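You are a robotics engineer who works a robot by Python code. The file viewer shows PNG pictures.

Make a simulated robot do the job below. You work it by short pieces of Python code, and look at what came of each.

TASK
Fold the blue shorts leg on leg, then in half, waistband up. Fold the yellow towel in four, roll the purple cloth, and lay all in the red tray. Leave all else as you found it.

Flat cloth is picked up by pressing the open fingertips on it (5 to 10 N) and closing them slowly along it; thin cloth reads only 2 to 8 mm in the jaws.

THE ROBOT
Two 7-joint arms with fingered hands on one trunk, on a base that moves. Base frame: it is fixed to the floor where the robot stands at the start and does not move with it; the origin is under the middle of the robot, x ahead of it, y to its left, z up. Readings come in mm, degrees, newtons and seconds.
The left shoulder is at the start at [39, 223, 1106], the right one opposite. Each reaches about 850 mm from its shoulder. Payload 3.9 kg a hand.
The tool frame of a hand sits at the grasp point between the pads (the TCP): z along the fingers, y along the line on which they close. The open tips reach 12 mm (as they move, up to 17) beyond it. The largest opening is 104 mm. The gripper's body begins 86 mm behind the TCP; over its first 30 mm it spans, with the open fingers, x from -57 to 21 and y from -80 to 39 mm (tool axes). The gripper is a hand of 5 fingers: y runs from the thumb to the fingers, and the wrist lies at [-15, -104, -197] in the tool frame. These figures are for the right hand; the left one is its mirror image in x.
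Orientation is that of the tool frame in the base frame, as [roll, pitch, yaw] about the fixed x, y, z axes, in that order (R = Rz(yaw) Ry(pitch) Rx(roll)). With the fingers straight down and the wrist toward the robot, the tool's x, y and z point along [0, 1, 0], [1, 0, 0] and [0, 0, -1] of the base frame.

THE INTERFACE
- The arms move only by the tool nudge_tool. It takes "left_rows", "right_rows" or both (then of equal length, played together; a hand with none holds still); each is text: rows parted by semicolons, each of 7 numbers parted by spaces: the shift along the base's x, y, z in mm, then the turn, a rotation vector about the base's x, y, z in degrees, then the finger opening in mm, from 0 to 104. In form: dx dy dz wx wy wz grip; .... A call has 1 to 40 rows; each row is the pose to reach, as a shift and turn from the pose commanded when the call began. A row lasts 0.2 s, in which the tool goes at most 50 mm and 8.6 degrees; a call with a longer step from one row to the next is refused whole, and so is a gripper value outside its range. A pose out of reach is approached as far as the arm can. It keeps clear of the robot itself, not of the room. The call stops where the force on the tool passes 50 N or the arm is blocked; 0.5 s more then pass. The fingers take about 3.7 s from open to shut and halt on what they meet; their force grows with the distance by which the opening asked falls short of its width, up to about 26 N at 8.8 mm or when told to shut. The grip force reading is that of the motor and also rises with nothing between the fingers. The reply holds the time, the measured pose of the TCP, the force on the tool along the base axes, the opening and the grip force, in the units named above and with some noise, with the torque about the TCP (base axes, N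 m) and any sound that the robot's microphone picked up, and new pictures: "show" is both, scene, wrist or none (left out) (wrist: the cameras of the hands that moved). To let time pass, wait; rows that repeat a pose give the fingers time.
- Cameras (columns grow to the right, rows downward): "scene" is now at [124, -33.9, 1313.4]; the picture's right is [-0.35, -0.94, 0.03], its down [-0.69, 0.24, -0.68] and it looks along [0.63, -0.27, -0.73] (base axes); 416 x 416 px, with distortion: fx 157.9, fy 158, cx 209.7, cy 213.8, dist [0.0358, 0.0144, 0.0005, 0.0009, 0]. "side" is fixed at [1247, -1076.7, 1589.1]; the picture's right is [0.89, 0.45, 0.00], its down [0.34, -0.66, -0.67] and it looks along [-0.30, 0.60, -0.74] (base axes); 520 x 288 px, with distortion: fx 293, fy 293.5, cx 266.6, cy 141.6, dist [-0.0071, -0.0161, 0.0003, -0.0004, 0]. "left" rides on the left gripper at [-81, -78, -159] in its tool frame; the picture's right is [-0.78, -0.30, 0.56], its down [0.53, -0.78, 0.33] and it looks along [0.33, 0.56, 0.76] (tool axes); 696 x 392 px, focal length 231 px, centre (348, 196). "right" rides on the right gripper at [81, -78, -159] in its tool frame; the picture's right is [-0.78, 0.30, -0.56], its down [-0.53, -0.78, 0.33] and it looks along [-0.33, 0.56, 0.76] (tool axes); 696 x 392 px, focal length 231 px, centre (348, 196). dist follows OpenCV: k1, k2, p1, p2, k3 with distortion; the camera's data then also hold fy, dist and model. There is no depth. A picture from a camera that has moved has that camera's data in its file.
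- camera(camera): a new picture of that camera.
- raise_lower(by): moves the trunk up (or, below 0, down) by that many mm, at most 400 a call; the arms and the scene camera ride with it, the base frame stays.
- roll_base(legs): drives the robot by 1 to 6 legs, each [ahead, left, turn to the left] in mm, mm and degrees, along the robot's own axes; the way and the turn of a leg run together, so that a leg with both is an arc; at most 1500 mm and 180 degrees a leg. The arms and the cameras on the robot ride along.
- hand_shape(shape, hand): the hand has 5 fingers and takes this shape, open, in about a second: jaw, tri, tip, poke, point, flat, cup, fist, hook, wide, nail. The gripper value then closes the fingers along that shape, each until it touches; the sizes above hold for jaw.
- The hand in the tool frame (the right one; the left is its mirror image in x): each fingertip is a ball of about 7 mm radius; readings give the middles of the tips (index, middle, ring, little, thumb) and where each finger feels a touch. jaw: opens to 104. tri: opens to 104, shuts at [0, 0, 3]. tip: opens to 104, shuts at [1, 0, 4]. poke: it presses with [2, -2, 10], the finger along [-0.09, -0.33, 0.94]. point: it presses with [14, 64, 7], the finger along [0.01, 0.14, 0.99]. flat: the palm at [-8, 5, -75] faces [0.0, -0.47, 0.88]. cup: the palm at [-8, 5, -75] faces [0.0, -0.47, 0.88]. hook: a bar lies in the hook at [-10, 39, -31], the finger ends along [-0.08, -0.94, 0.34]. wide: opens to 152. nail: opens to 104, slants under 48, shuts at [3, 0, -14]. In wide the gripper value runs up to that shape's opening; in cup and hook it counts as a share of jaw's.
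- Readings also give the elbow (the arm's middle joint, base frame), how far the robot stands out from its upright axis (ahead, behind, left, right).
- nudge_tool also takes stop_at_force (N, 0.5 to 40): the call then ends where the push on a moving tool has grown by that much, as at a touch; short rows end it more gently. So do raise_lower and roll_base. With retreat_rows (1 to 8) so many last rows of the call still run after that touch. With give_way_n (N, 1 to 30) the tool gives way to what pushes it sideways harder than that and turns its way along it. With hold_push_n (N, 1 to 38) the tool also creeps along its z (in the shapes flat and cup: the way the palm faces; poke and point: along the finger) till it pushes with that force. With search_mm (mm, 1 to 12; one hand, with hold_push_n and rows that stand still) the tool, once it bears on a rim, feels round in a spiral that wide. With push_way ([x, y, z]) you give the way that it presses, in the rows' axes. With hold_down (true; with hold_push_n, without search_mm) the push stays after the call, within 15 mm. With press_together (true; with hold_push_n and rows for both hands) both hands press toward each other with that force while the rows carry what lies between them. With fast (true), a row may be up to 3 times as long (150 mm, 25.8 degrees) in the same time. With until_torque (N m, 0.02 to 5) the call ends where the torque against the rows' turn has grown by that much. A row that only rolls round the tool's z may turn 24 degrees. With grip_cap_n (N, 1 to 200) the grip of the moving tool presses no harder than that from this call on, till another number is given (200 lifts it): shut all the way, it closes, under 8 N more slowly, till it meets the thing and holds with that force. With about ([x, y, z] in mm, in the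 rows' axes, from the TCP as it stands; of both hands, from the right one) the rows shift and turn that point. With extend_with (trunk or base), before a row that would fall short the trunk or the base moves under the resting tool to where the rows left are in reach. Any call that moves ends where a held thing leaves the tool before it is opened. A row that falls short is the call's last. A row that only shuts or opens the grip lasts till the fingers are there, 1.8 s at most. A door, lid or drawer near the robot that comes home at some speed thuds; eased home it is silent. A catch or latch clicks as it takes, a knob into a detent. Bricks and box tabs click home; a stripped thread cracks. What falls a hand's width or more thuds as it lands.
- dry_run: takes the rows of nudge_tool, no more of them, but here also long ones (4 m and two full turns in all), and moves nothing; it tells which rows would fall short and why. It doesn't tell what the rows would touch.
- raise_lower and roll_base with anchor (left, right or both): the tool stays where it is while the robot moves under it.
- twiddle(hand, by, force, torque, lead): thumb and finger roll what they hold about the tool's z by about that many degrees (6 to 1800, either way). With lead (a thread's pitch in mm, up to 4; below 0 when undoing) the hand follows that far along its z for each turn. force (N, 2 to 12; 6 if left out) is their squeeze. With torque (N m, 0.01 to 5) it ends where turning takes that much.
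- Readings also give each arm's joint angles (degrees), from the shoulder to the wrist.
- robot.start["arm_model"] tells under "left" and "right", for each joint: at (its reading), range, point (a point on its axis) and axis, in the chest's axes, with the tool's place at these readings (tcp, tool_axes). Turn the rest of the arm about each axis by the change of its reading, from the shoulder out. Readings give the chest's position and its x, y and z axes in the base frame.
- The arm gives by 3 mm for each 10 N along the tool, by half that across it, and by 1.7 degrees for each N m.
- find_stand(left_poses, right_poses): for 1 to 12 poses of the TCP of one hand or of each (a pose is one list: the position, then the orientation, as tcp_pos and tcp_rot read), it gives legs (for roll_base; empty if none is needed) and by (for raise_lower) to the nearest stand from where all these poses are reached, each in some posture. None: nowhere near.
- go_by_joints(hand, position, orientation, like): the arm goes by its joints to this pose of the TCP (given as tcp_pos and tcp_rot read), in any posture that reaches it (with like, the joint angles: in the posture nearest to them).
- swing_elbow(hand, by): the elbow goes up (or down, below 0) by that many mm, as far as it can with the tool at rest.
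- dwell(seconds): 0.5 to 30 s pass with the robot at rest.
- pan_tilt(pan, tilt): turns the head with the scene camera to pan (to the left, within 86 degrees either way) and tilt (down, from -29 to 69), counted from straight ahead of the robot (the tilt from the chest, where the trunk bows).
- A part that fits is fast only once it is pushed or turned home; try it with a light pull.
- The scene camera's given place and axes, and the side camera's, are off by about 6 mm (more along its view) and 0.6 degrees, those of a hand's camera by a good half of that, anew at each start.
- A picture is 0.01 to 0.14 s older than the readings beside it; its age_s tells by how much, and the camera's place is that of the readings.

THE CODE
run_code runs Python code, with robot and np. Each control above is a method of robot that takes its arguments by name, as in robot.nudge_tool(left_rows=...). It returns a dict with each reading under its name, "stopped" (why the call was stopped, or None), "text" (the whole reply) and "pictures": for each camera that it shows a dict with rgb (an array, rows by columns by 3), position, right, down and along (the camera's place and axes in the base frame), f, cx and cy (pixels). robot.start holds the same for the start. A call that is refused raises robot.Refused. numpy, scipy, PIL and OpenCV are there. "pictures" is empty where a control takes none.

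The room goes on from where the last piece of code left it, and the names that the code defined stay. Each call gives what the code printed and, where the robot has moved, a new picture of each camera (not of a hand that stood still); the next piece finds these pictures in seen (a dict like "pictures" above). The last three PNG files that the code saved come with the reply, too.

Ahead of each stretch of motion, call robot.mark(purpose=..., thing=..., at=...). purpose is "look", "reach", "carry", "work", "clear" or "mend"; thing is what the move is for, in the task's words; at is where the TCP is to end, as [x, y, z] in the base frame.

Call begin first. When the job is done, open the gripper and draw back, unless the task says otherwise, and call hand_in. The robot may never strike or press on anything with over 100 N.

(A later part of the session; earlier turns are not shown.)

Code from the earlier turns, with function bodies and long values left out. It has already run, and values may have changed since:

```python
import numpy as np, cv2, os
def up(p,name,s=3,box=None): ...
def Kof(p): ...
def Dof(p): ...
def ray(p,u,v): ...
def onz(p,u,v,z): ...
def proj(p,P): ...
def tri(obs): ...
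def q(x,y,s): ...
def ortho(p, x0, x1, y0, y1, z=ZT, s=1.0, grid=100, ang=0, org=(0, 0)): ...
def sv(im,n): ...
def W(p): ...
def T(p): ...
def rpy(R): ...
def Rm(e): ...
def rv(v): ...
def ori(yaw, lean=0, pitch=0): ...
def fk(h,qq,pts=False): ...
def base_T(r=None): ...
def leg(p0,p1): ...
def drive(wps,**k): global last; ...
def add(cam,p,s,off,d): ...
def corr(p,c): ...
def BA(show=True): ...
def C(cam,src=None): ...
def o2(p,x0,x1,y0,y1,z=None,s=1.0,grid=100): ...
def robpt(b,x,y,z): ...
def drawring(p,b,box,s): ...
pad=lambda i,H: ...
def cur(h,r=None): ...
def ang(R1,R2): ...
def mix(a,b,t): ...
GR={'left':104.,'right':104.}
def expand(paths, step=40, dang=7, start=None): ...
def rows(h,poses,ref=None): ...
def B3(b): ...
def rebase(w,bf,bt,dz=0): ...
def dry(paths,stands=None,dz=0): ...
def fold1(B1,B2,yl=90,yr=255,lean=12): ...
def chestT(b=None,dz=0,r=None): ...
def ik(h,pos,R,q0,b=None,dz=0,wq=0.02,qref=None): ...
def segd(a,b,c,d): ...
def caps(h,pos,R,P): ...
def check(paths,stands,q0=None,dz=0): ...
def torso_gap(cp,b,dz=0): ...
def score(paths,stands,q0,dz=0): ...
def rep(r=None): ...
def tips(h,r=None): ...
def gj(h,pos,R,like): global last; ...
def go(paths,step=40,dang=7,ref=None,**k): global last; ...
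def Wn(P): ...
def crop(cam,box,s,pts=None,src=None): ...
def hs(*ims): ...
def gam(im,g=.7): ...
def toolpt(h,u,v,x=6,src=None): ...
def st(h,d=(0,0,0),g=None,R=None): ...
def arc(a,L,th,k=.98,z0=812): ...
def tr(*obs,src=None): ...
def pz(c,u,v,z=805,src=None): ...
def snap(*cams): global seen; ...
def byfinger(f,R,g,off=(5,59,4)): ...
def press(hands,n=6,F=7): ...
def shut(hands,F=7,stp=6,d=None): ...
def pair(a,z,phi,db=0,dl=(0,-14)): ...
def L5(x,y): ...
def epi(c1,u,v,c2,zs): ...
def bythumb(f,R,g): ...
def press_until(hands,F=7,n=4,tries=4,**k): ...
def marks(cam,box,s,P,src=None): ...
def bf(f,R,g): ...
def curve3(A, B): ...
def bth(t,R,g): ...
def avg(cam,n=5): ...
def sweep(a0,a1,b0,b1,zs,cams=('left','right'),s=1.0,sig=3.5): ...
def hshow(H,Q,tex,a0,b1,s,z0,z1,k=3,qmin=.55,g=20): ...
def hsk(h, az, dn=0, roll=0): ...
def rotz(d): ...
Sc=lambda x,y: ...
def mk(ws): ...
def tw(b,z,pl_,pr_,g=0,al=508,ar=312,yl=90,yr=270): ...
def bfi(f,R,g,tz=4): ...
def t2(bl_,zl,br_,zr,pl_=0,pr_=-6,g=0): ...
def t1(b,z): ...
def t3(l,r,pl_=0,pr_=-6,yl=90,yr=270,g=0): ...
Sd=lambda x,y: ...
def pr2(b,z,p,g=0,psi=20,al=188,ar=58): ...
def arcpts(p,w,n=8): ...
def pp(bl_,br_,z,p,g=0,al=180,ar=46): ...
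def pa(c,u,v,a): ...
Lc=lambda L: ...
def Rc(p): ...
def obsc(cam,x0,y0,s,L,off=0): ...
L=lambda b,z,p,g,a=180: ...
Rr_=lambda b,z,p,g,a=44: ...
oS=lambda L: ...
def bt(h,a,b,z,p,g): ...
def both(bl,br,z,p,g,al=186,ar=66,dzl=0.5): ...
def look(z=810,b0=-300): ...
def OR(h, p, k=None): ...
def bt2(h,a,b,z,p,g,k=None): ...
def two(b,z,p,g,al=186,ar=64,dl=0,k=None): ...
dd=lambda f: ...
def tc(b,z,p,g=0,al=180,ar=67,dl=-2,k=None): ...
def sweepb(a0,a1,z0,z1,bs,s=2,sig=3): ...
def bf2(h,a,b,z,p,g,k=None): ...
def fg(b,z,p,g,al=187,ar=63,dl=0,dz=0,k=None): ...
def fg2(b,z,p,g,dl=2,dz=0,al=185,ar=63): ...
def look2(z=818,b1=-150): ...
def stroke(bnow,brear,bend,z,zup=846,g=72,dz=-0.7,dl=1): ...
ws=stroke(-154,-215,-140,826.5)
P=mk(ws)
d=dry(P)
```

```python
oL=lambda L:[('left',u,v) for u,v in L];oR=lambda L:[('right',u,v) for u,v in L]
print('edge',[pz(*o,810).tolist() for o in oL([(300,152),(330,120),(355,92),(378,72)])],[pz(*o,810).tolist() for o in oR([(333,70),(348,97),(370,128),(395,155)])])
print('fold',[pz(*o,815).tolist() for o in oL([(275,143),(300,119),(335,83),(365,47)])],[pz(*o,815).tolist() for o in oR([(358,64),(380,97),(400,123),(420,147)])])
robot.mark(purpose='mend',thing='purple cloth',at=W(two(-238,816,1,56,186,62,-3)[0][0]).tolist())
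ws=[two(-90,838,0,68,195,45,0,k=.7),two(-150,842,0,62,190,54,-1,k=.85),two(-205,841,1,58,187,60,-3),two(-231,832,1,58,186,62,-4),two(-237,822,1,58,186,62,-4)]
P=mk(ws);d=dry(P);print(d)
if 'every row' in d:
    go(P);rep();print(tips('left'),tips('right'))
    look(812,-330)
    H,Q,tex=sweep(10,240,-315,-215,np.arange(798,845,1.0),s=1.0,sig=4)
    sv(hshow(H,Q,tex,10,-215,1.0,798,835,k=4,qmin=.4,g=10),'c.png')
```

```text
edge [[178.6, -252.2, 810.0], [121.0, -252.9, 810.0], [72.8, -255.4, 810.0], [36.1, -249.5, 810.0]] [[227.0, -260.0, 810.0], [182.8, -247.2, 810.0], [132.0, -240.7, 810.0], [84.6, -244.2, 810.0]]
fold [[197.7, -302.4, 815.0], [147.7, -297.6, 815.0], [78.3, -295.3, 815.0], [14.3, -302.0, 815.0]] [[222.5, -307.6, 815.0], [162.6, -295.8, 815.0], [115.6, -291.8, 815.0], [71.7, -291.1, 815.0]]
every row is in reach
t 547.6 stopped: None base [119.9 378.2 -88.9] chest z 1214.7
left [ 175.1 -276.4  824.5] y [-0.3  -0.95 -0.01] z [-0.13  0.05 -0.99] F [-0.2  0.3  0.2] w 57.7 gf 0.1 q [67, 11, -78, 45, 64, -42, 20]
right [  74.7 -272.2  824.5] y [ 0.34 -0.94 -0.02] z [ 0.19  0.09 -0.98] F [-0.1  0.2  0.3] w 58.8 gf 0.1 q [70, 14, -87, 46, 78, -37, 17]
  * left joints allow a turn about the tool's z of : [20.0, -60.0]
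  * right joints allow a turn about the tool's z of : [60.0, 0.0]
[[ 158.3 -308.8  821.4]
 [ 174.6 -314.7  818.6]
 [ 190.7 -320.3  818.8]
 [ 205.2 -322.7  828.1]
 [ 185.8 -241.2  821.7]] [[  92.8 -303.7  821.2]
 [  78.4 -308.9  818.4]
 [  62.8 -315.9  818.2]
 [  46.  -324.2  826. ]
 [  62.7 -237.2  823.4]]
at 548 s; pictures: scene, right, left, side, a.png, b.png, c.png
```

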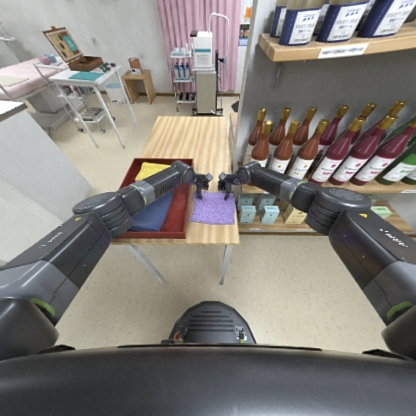

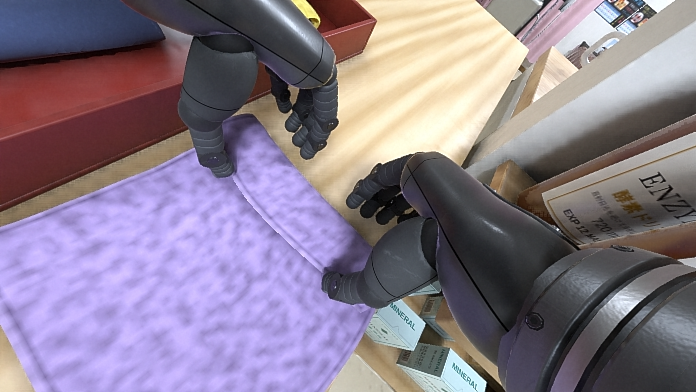

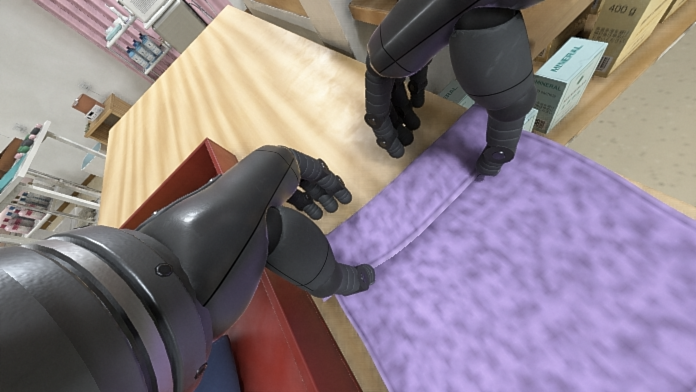

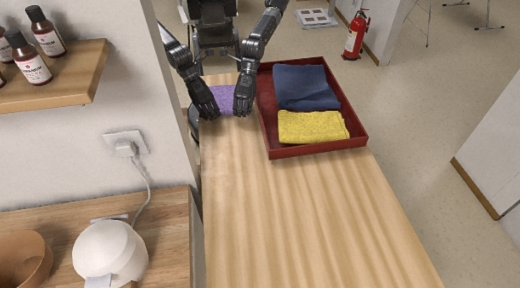

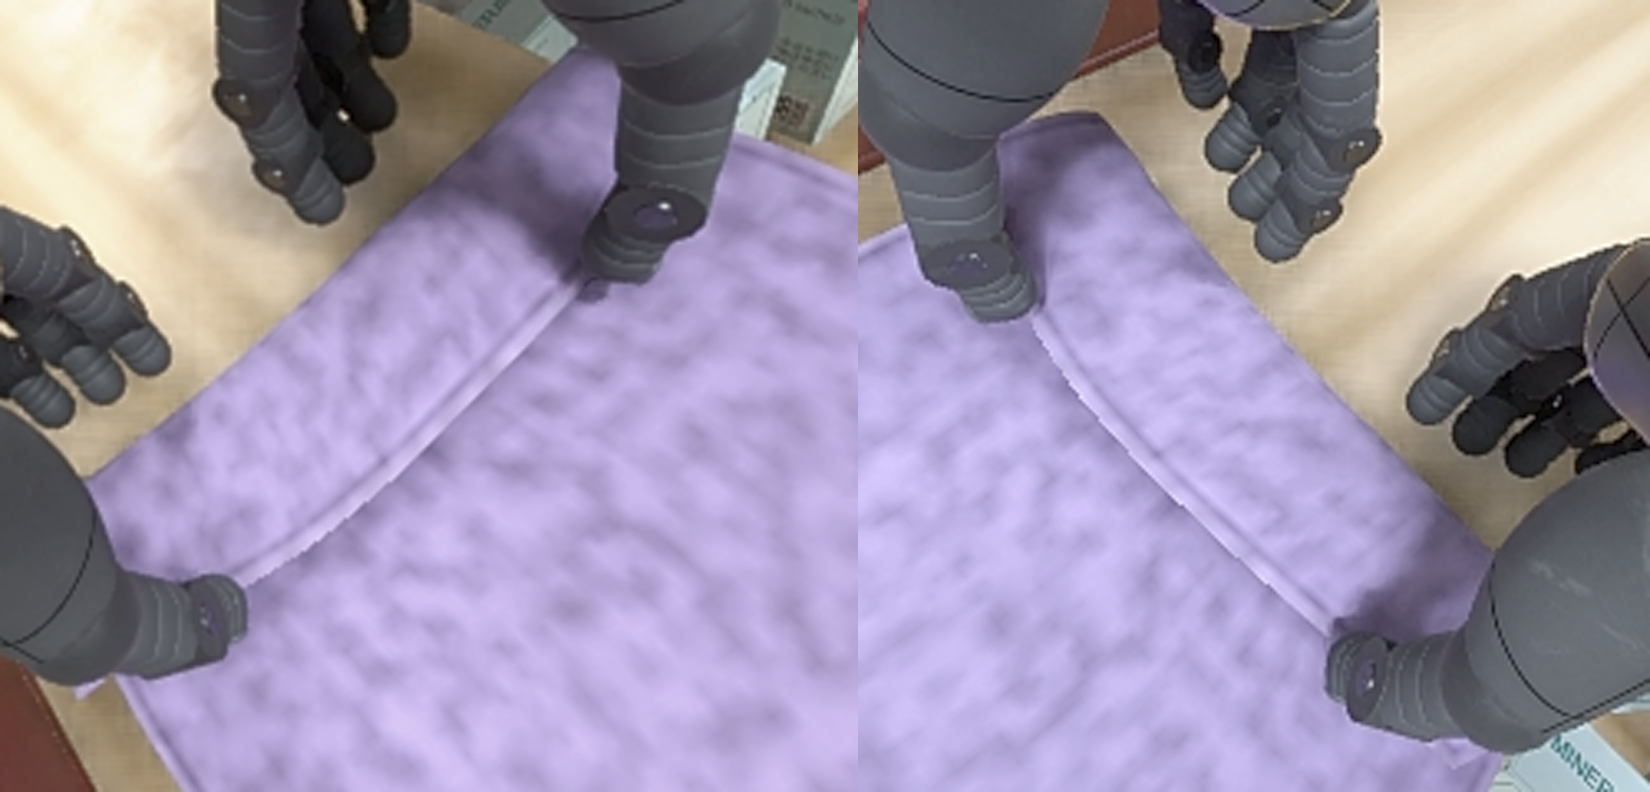

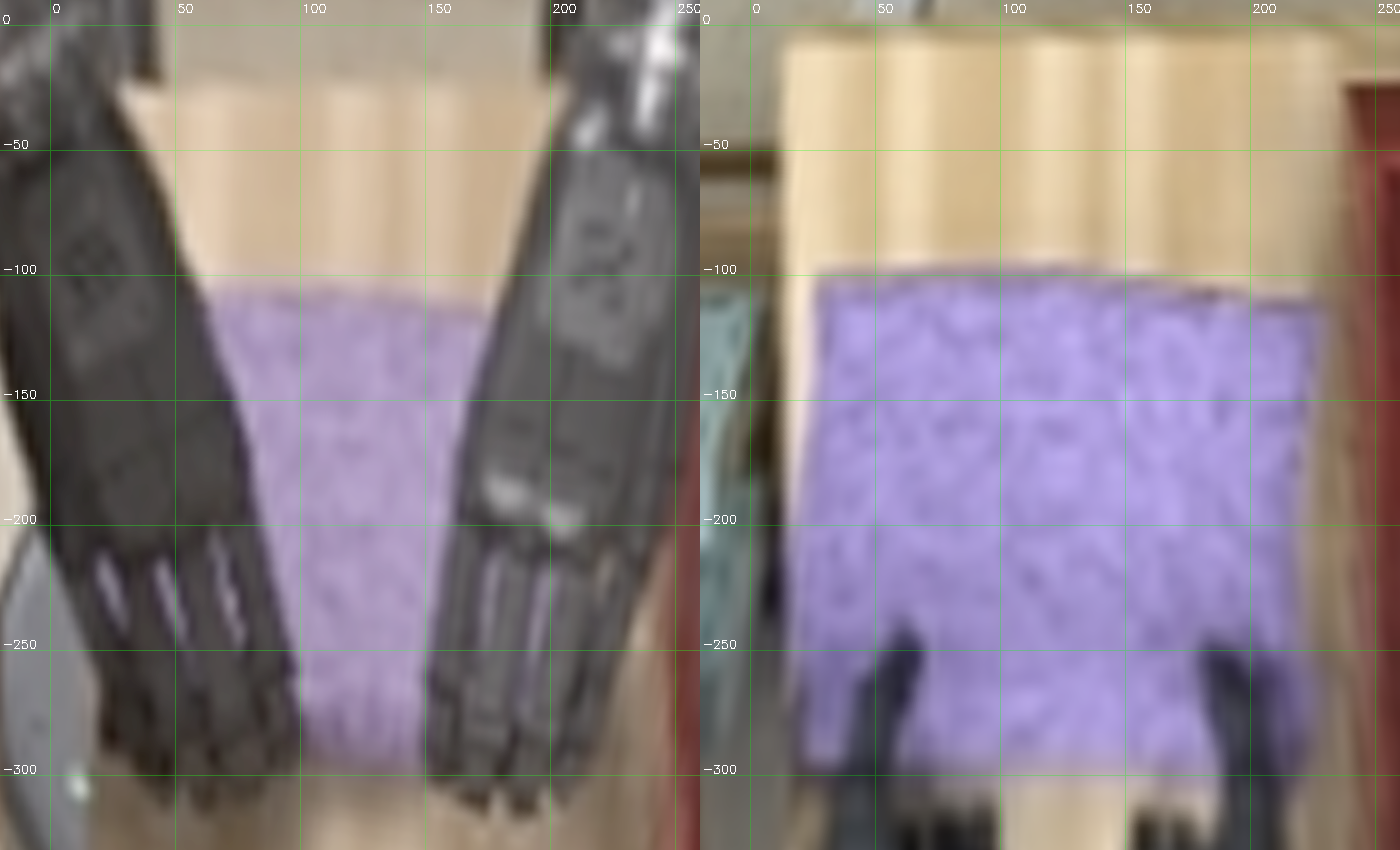

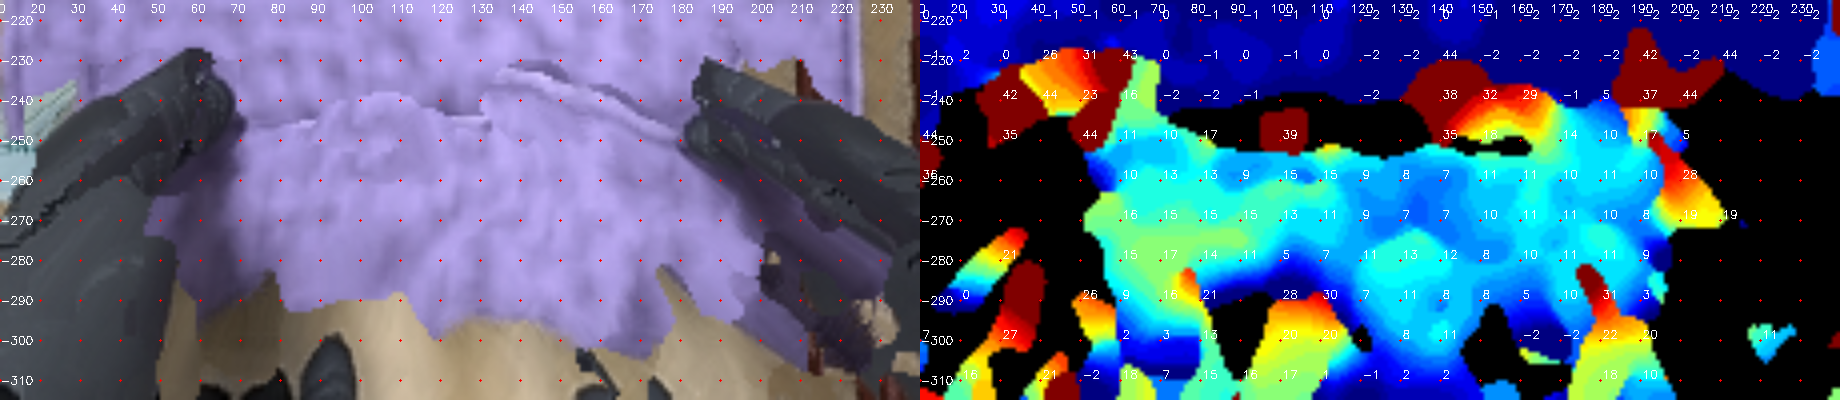

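```python
robot.mark(purpose='work',thing='purple cloth',at=W([179,-290,816]).tolist())
ws=[two(-238,815,1.5,57,186,62,-5)]+[two(b,814.8,1.5,g,186,62,-5) for b,g in [(-242,53),(-246,48),(-250,43),(-254,38),(-258,33),(-262,27)]]
ws+=[tc(b,z,1.5,g,179,69,-5) for b,z,g in [(-282,817,21),(-283,816.5,15),(-284,816,9),(-285,816,0),(-285,816,0),(-285,816,0)]]
P=mk(ws);d=dry(P);print(d)
if 'every row' in d:
    go(P,grip_cap_n=10);rep();print(tips('left'),tips('right'))
    avg('left',3);avg('right',3)
    sv(hs(gam(crop('left',(300,70,560,310),3.3),0.8),gam(crop('right',(180,80,420,320),3.3),0.7)),'a.png')
```

```text
every row is in reach
t 551.5 stopped: None base [119.9 378.2 -88.9] chest z 1214.7
left [ 179.2 -290.2  815.4] y [-0.29 -0.96 -0.03] z [-0.12  0.07 -0.99] F [-0.3 -0.1  0.6] w 10.0 gf 10.0 q [68, 6, -76, 33, 69, -41, 11]
right [  68.8 -285.4  815.6] y [ 0.34 -0.94 -0.02] z [ 0.19  0.09 -0.98] F [ 0.4 -0.1  0.4] w 10.7 gf 9.8 q [69, 11, -84, 38, 82, -37, 9]
  * left_mean force : [-0.14, -0.12, 0.49]
  * right_mean force : [0.23, 0.3, 0.21]
  * left joints allow a turn about the tool's z of : [0.0, -40.0]
  * right joints allow a turn about the tool's z of : [60.0, 0.0]
[[ 170.9 -299.5  812.1]
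 [ 185.6 -304.5  809.9]
 [ 204.  -305.9  809.8]
 [ 218.6 -313.2  821.3]
 [ 180.3 -283.5  815.5]] [[  79.8 -294.2  813.1]
 [  63.4 -298.7  810.4]
 [  46.8 -302.3  809.8]
 [  30.7 -310.5  818.5]
 [  67.1 -278.2  814.9]]
at 552 s; pictures: scene, right, left, side, a.png
```

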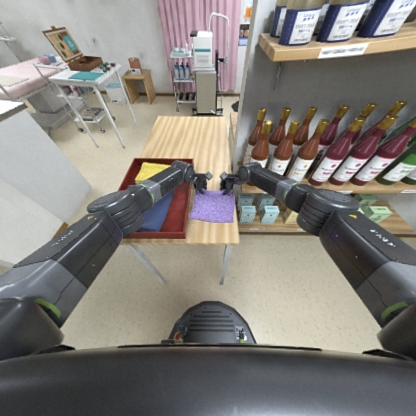

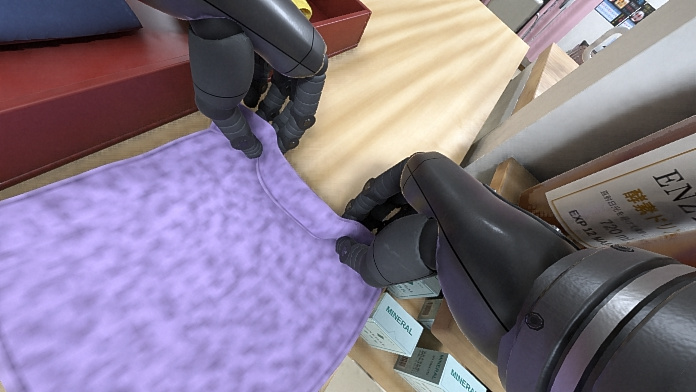

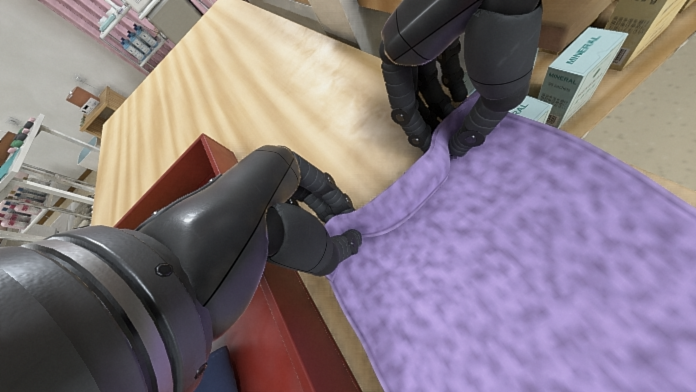

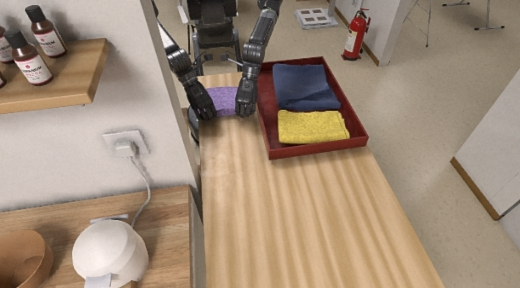

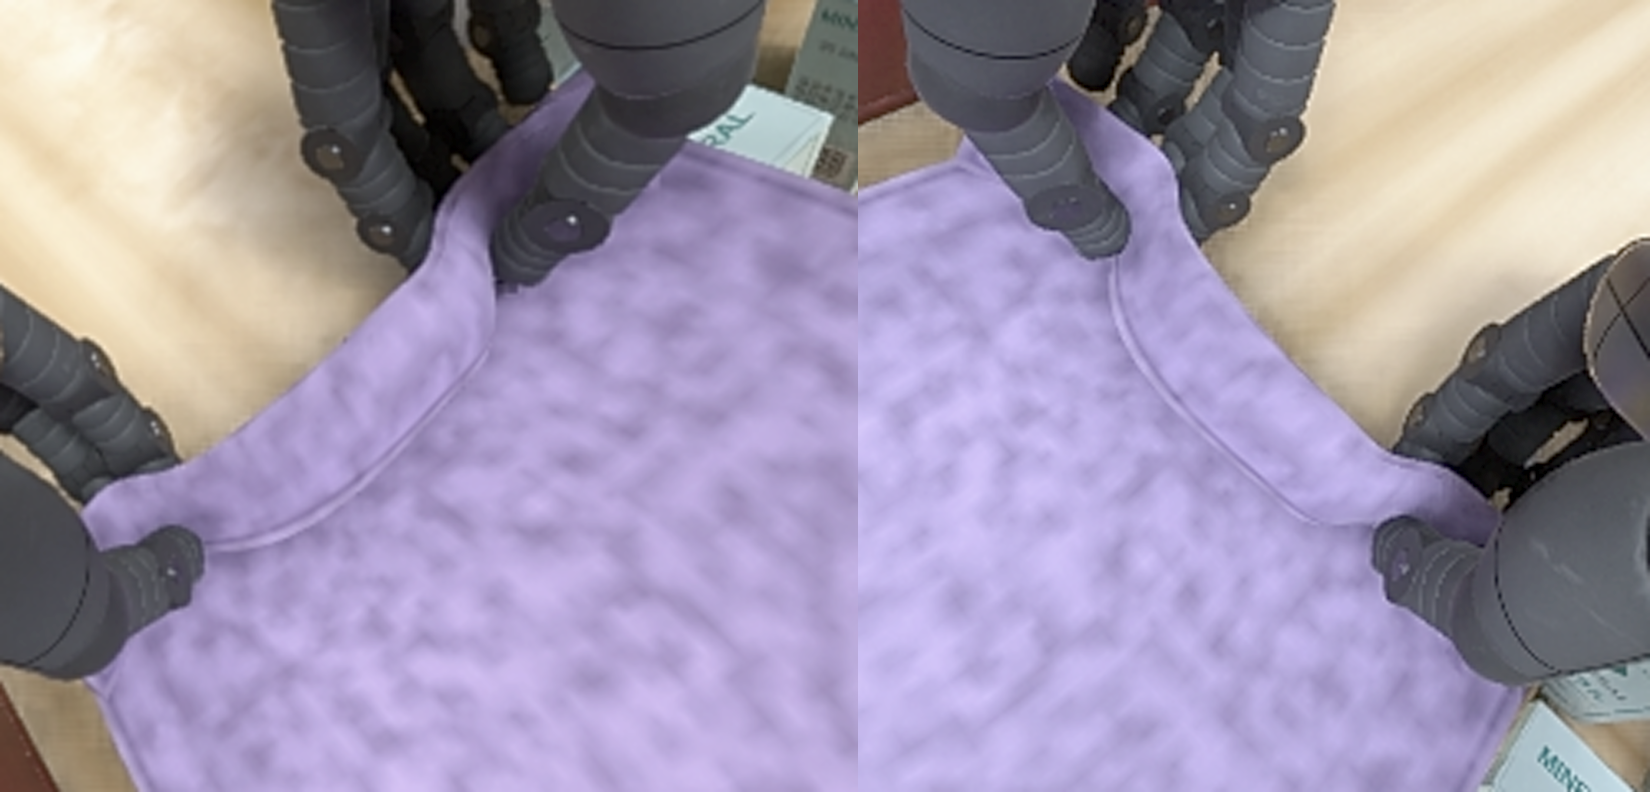

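```python
GR['left']=GR['right']=0
ws=[tc(-286,825,-6,0,179,69,-5,k=.9),tc(-288,832,-14,0,179,68,-5,k=.7),tc(-289,835,-22,0,179,67,-5,k=.5),tc(-290,835,-30,0,179,67,-5,k=.3),tc(-290,832,-37,0,179,66,-5,k=.1),tc(-288,826,-39,0,179,66,-5,k=0),tc(-282,823,-39,0,179,66,-5,k=0),tc(-275,822,-39,0,179,66,-5,k=0)]
P=mk(ws)
robot.mark(purpose='work',thing='purple cloth',at=W(ws[-1][0][0]).tolist())
d=dry(P);print(d)
if 'every row' in d:
    go(P);rep();print(tips('left'),tips('right'))
    look(815,-330)
    bs=np.arange(-285,-230,1.);sc,ims=sweepb(70,180,800,850,bs)
    sv(cv2.resize(np.hstack(ims[list(bs).index(-267)]),None,fx=3,fy=3),'c.png')
```

```text
every row is in reach
t 555.2 stopped: None base [119.9 378.2 -88.9] chest z 1215.3
left [ 179.4 -279.3  822. ] y [-0.23 -0.74  0.63] z [-0.19 -0.6  -0.78] F [-1.1  0.1  0.3] w 7.4 gf 9.5 q [37, 13, -48, 65, -28, -17, 66]
right [  66.  -274.1  822.2] y [ 0.41 -0.66  0.63] z [ 0.33 -0.53 -0.78] F [0.8 0.7 0. ] w 7.8 gf 9.7 q [42, 22, -58, 63, 10, -3, 37]
  * left joints allow a turn about the tool's z of : [110.0, -60.0]
  * right joints allow a turn about the tool's z of : [40.0, -80.0]
[[ 169.2 -288.7  826.3]
 [ 186.5 -293.2  825.8]
 [ 204.5 -292.6  824.4]
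 [ 220.7 -290.8  836.6]
 [ 179.  -274.3  817.7]] [[  77.9 -280.5  826.9]
 [  61.6 -289.2  824.6]
 [  44.9 -291.8  825.2]
 [  28.5 -294.5  836.1]
 [  65.1 -270.5  818.5]]
at 555 s; pictures: scene, right, left, side, a.png, b.png, c.png
```

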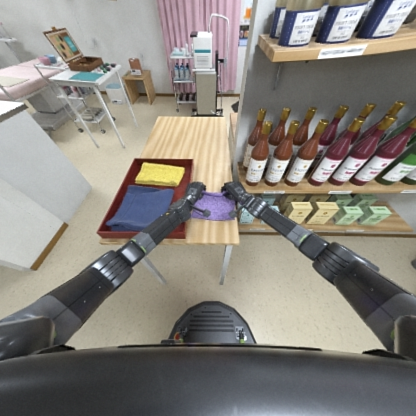

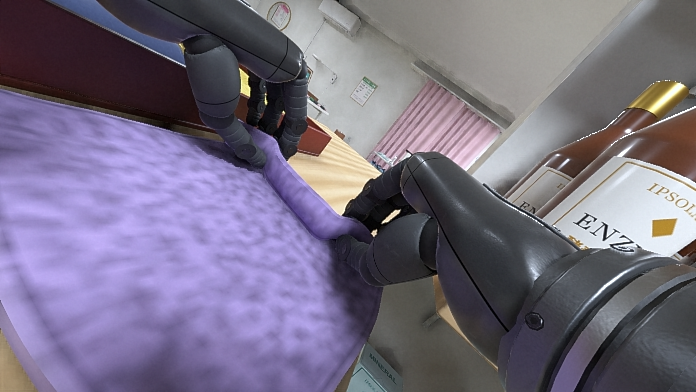

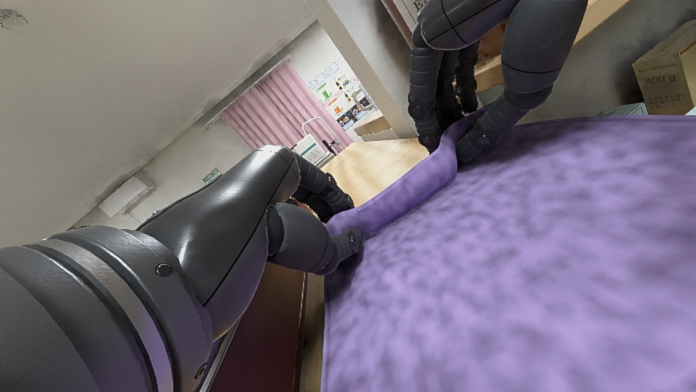

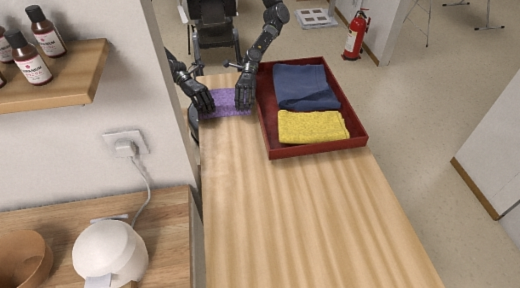

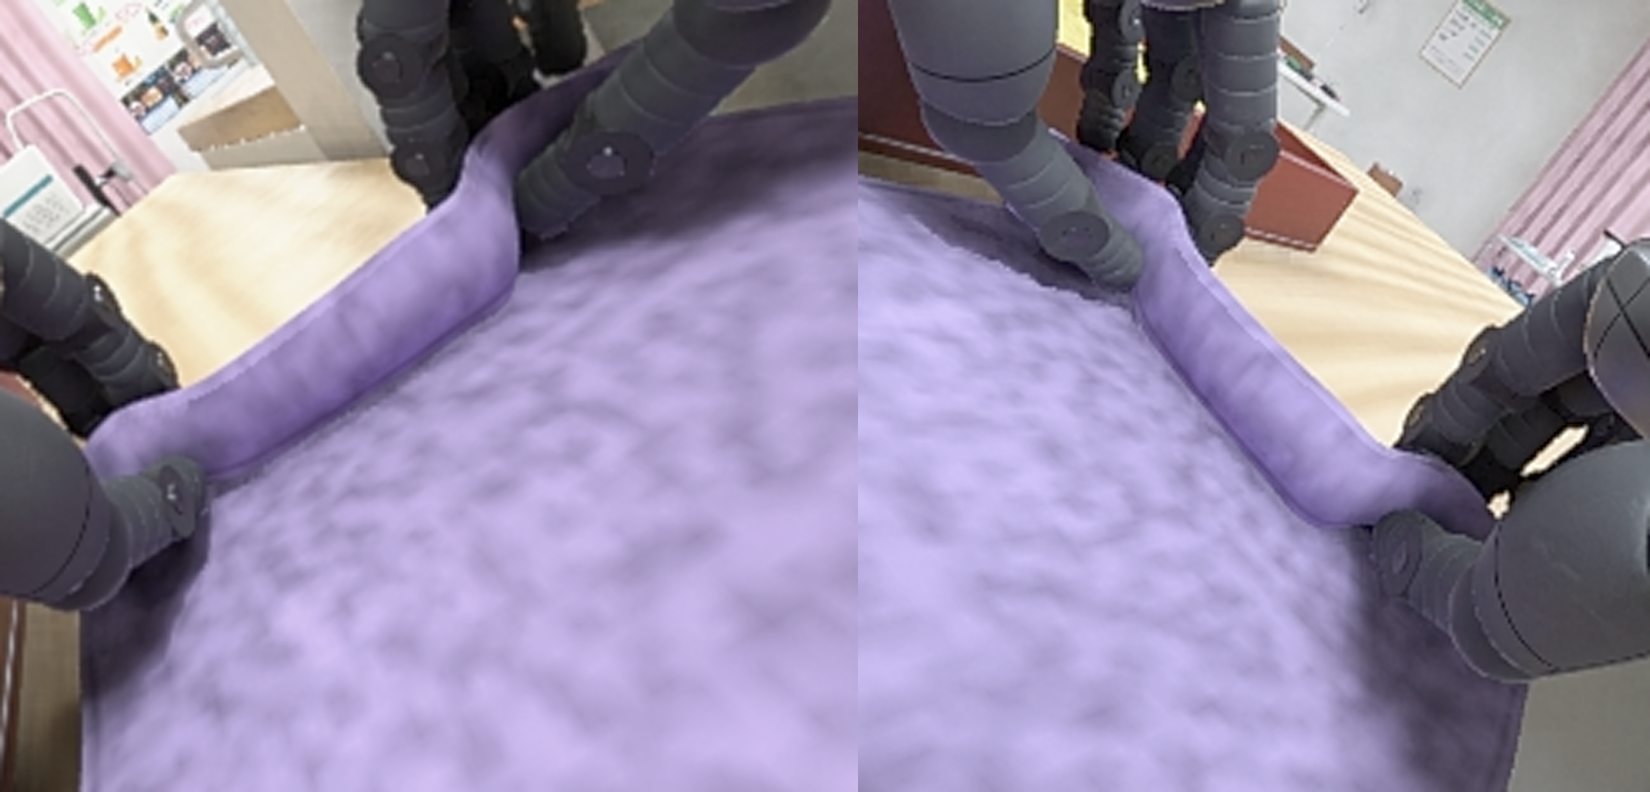

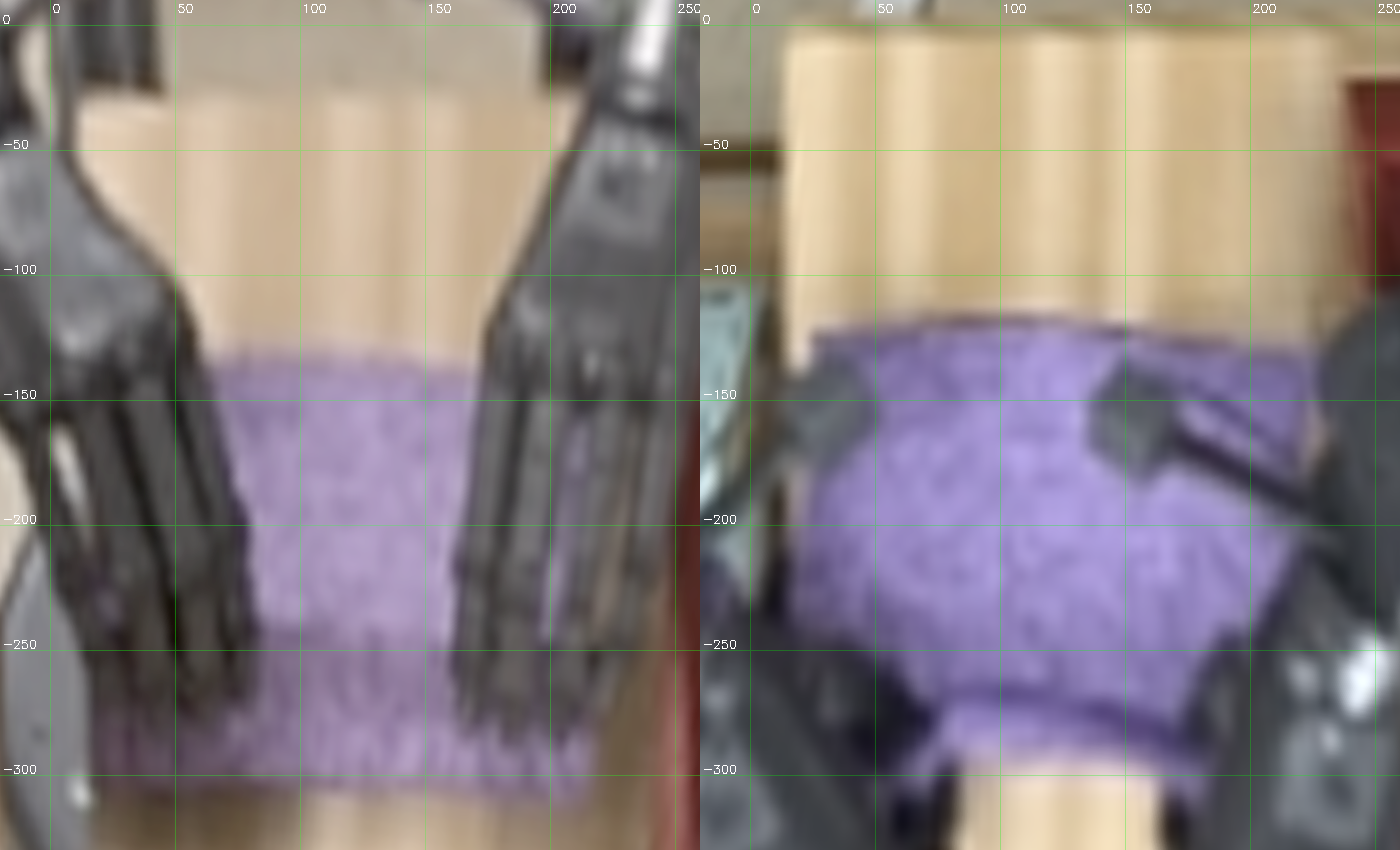

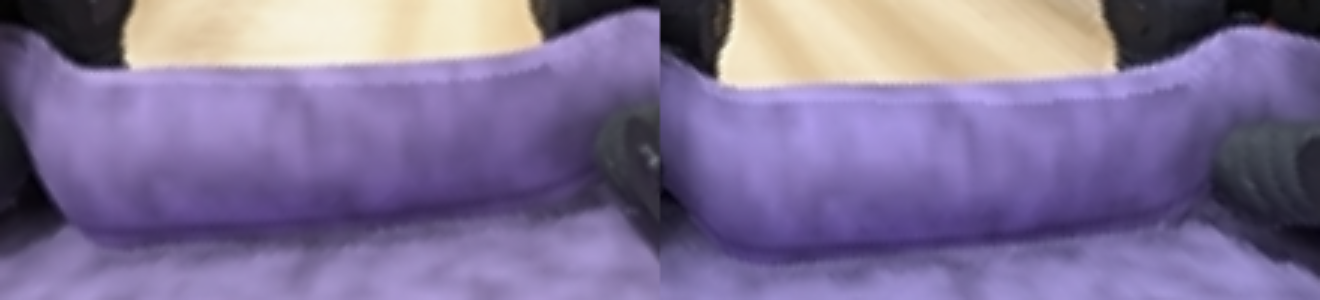

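```python
ws=[fg(b,z,p,g,186,63,-4,0,k) for b,z,p,g,k in [(-289,829,-39,12,0),(-289,831,-36,17,0),(-287,832,-31,22,.1),(-283,831.5,-25,27,.25),(-277,830,-20,31,.4),(-270,828,-15,34,.5),(-263,826,-11,36,.6),(-255,825,-8,37,.65),(-246,825,-7,37,.7),(-237,825,-7,37,.7)]]
P=mk(ws)
robot.mark(purpose='work',thing='purple cloth',at=W(ws[-1][0][0]).tolist())
for w in ws: print([(x[0]+x[1]@np.array([0,-x[2]/2-7.5,3.2])).round(0).tolist() for x in w])
d=dry(P);print(d)
if 'every row' in d:
    go(P);rep();print(tips('left'),tips('right'))
    look2(816,-180)
```

```text
[[182.0, -269.0, 813.0], [61.0, -265.0, 813.0]]
[[183.0, -265.0, 813.0], [58.0, -261.0, 813.0]]
[[185.0, -257.0, 814.0], [56.0, -254.0, 814.0]]
[[186.0, -247.0, 815.0], [55.0, -244.0, 816.0]]
[[187.0, -236.0, 816.0], [54.0, -233.0, 816.0]]
[[189.0, -225.0, 817.0], [53.0, -222.0, 818.0]]
[[189.0, -216.0, 818.0], [53.0, -213.0, 819.0]]
[[190.0, -207.0, 820.0], [53.0, -204.0, 820.0]]
[[190.0, -198.0, 821.0], [53.0, -194.0, 821.0]]
[[190.0, -189.0, 821.0], [53.0, -185.0, 821.0]]
every row is in reach
t 557.7 stopped: None base [119.9 378.2 -88.9] chest z 1215.4
left [ 183.4 -213.1  827.5] y [-0.27 -0.95  0.13] z [-0.12 -0.1  -0.99] F [0.3 0.3 0.4] w 33.7 gf 0.0 q [58, 25, -75, 77, 34, -46, 47]
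right [  61.9 -209.7  827.8] y [ 0.39 -0.91  0.12] z [ 0.18 -0.05 -0.98] F [-0.3  0.4  0.3] w 36.6 gf 0.0 q [64, 29, -84, 77, 47, -36, 43]
  * left joints allow a turn about the tool's z of : [20.0, -110.0]
  * right joints allow a turn about the tool's z of : [120.0, -10.0]
[[ 169.6 -235.1  827.9]
 [ 186.6 -241.3  825.7]
 [ 202.9 -246.1  828.2]
 [ 217.6 -250.9  839.4]
 [ 190.4 -188.8  820.4]] [[  78.3 -230.2  828.6]
 [  63.3 -238.1  825. ]
 [  47.7 -243.6  827.4]
 [  31.6 -252.2  837. ]
 [  51.4 -185.6  822.3]]
at 558 s; pictures: scene, right, left, side, a.png, b.png, c.png
```

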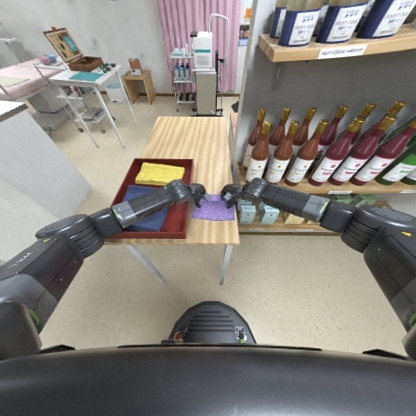

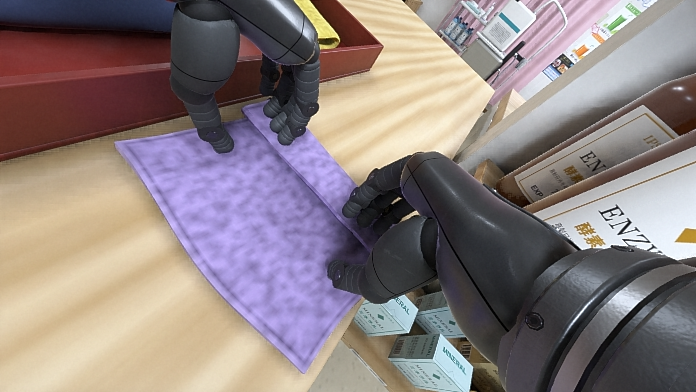

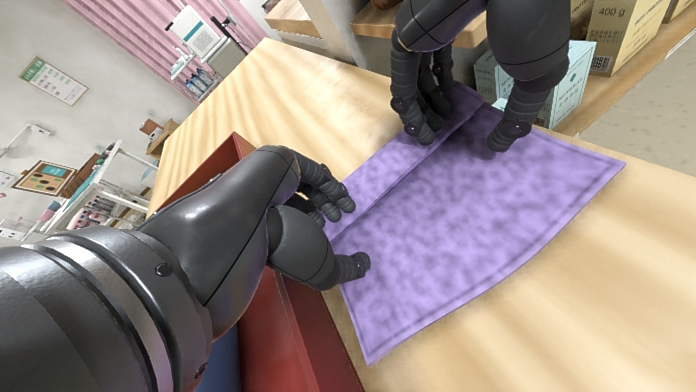

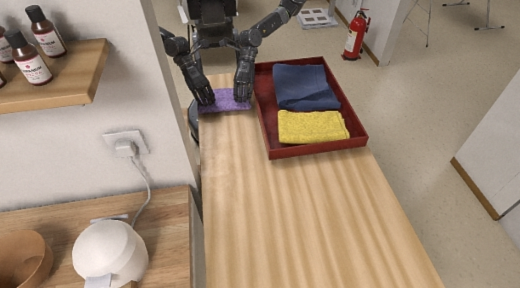

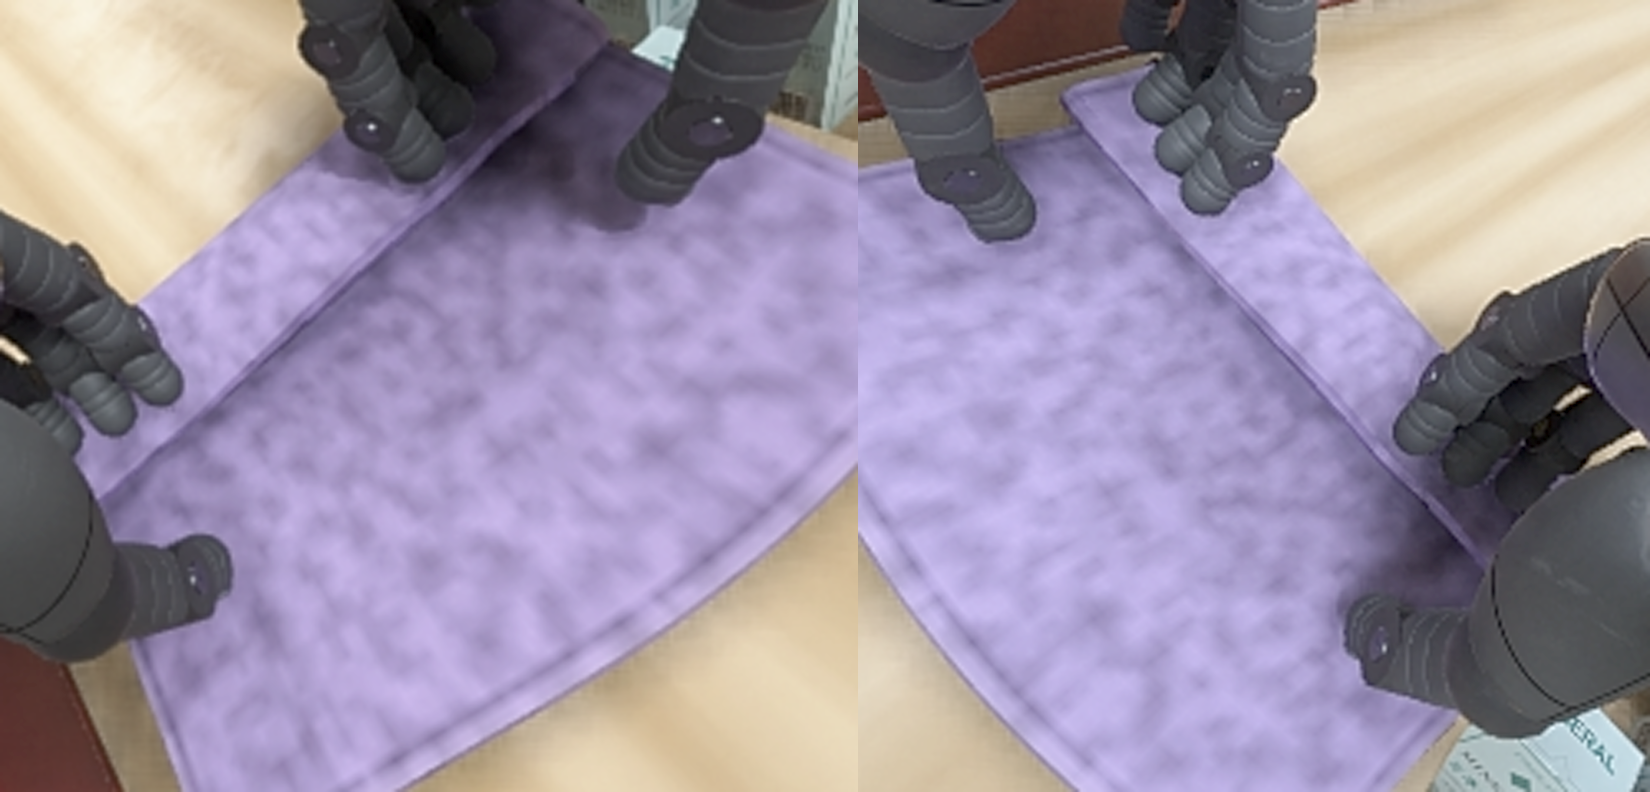

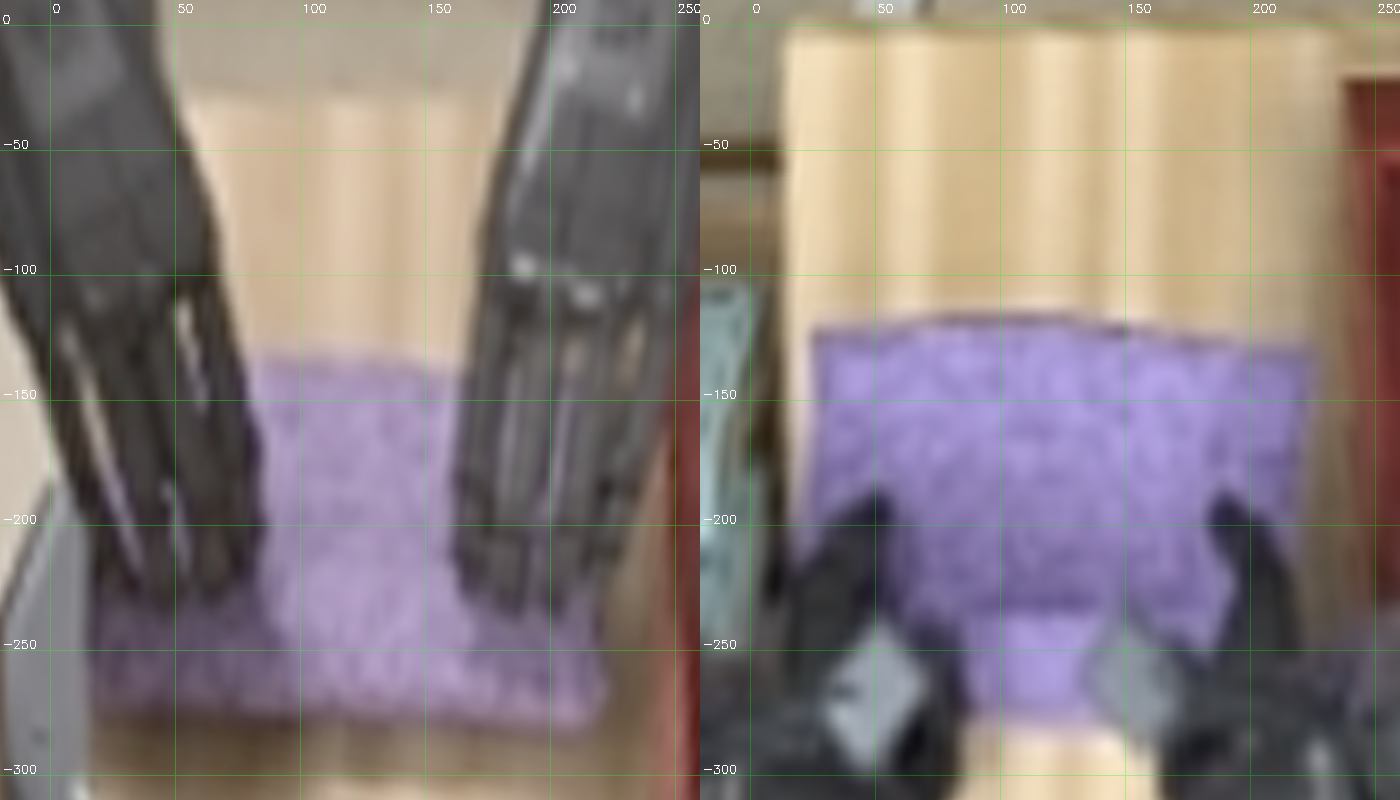

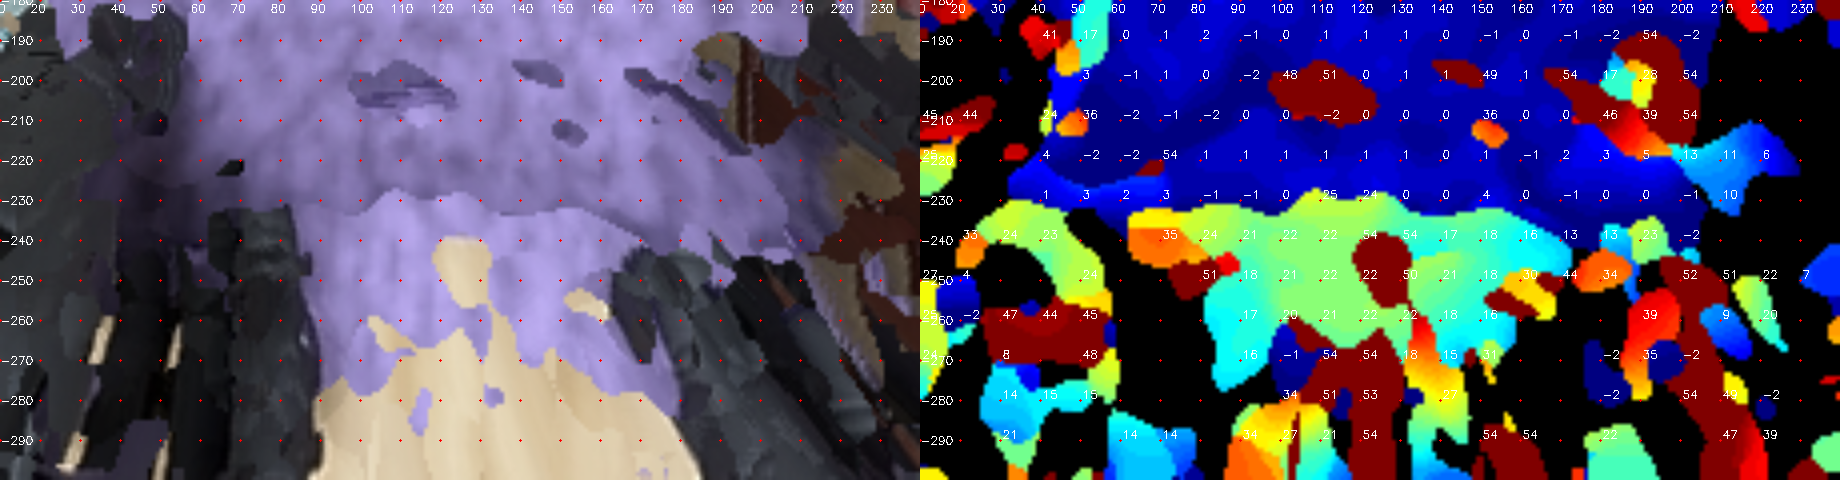

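```python
rep()
print(tips('left')); print(tips('right'))
```

```text
t 557.7 stopped: None base [119.9 378.2 -88.9] chest z 1215.4
left [ 183.4 -213.1  827.5] y [-0.27 -0.95  0.13] z [-0.12 -0.1  -0.99] F [0.3 0.3 0.4] w 33.7 gf 0.0 q [58, 25, -75, 77, 34, -46, 47]
right [  61.9 -209.7  827.8] y [ 0.39 -0.91  0.12] z [ 0.18 -0.05 -0.98] F [-0.3  0.4  0.3] w 36.6 gf 0.0 q [64, 29, -84, 77, 47, -36, 43]
  * left joints allow a turn about the tool's z of : [20.0, -110.0]
  * right joints allow a turn about the tool's z of : [120.0, -10.0]
[[ 169.6 -235.1  827.9]
 [ 186.6 -241.3  825.7]
 [ 202.9 -246.1  828.2]
 [ 217.6 -250.9  839.4]
 [ 190.4 -188.8  820.4]]
[[  78.3 -230.2  828.6]
 [  63.3 -238.1  825. ]
 [  47.7 -243.6  827.4]
 [  31.6 -252.2  837. ]
 [  51.4 -185.6  822.3]]
at 558 s; pictures: none, as the robot has not moved
```

```python
look2(815,-180)
avg('side',4)
```

```text
at 558 s; pictures: a.png, b.png, c.png
```

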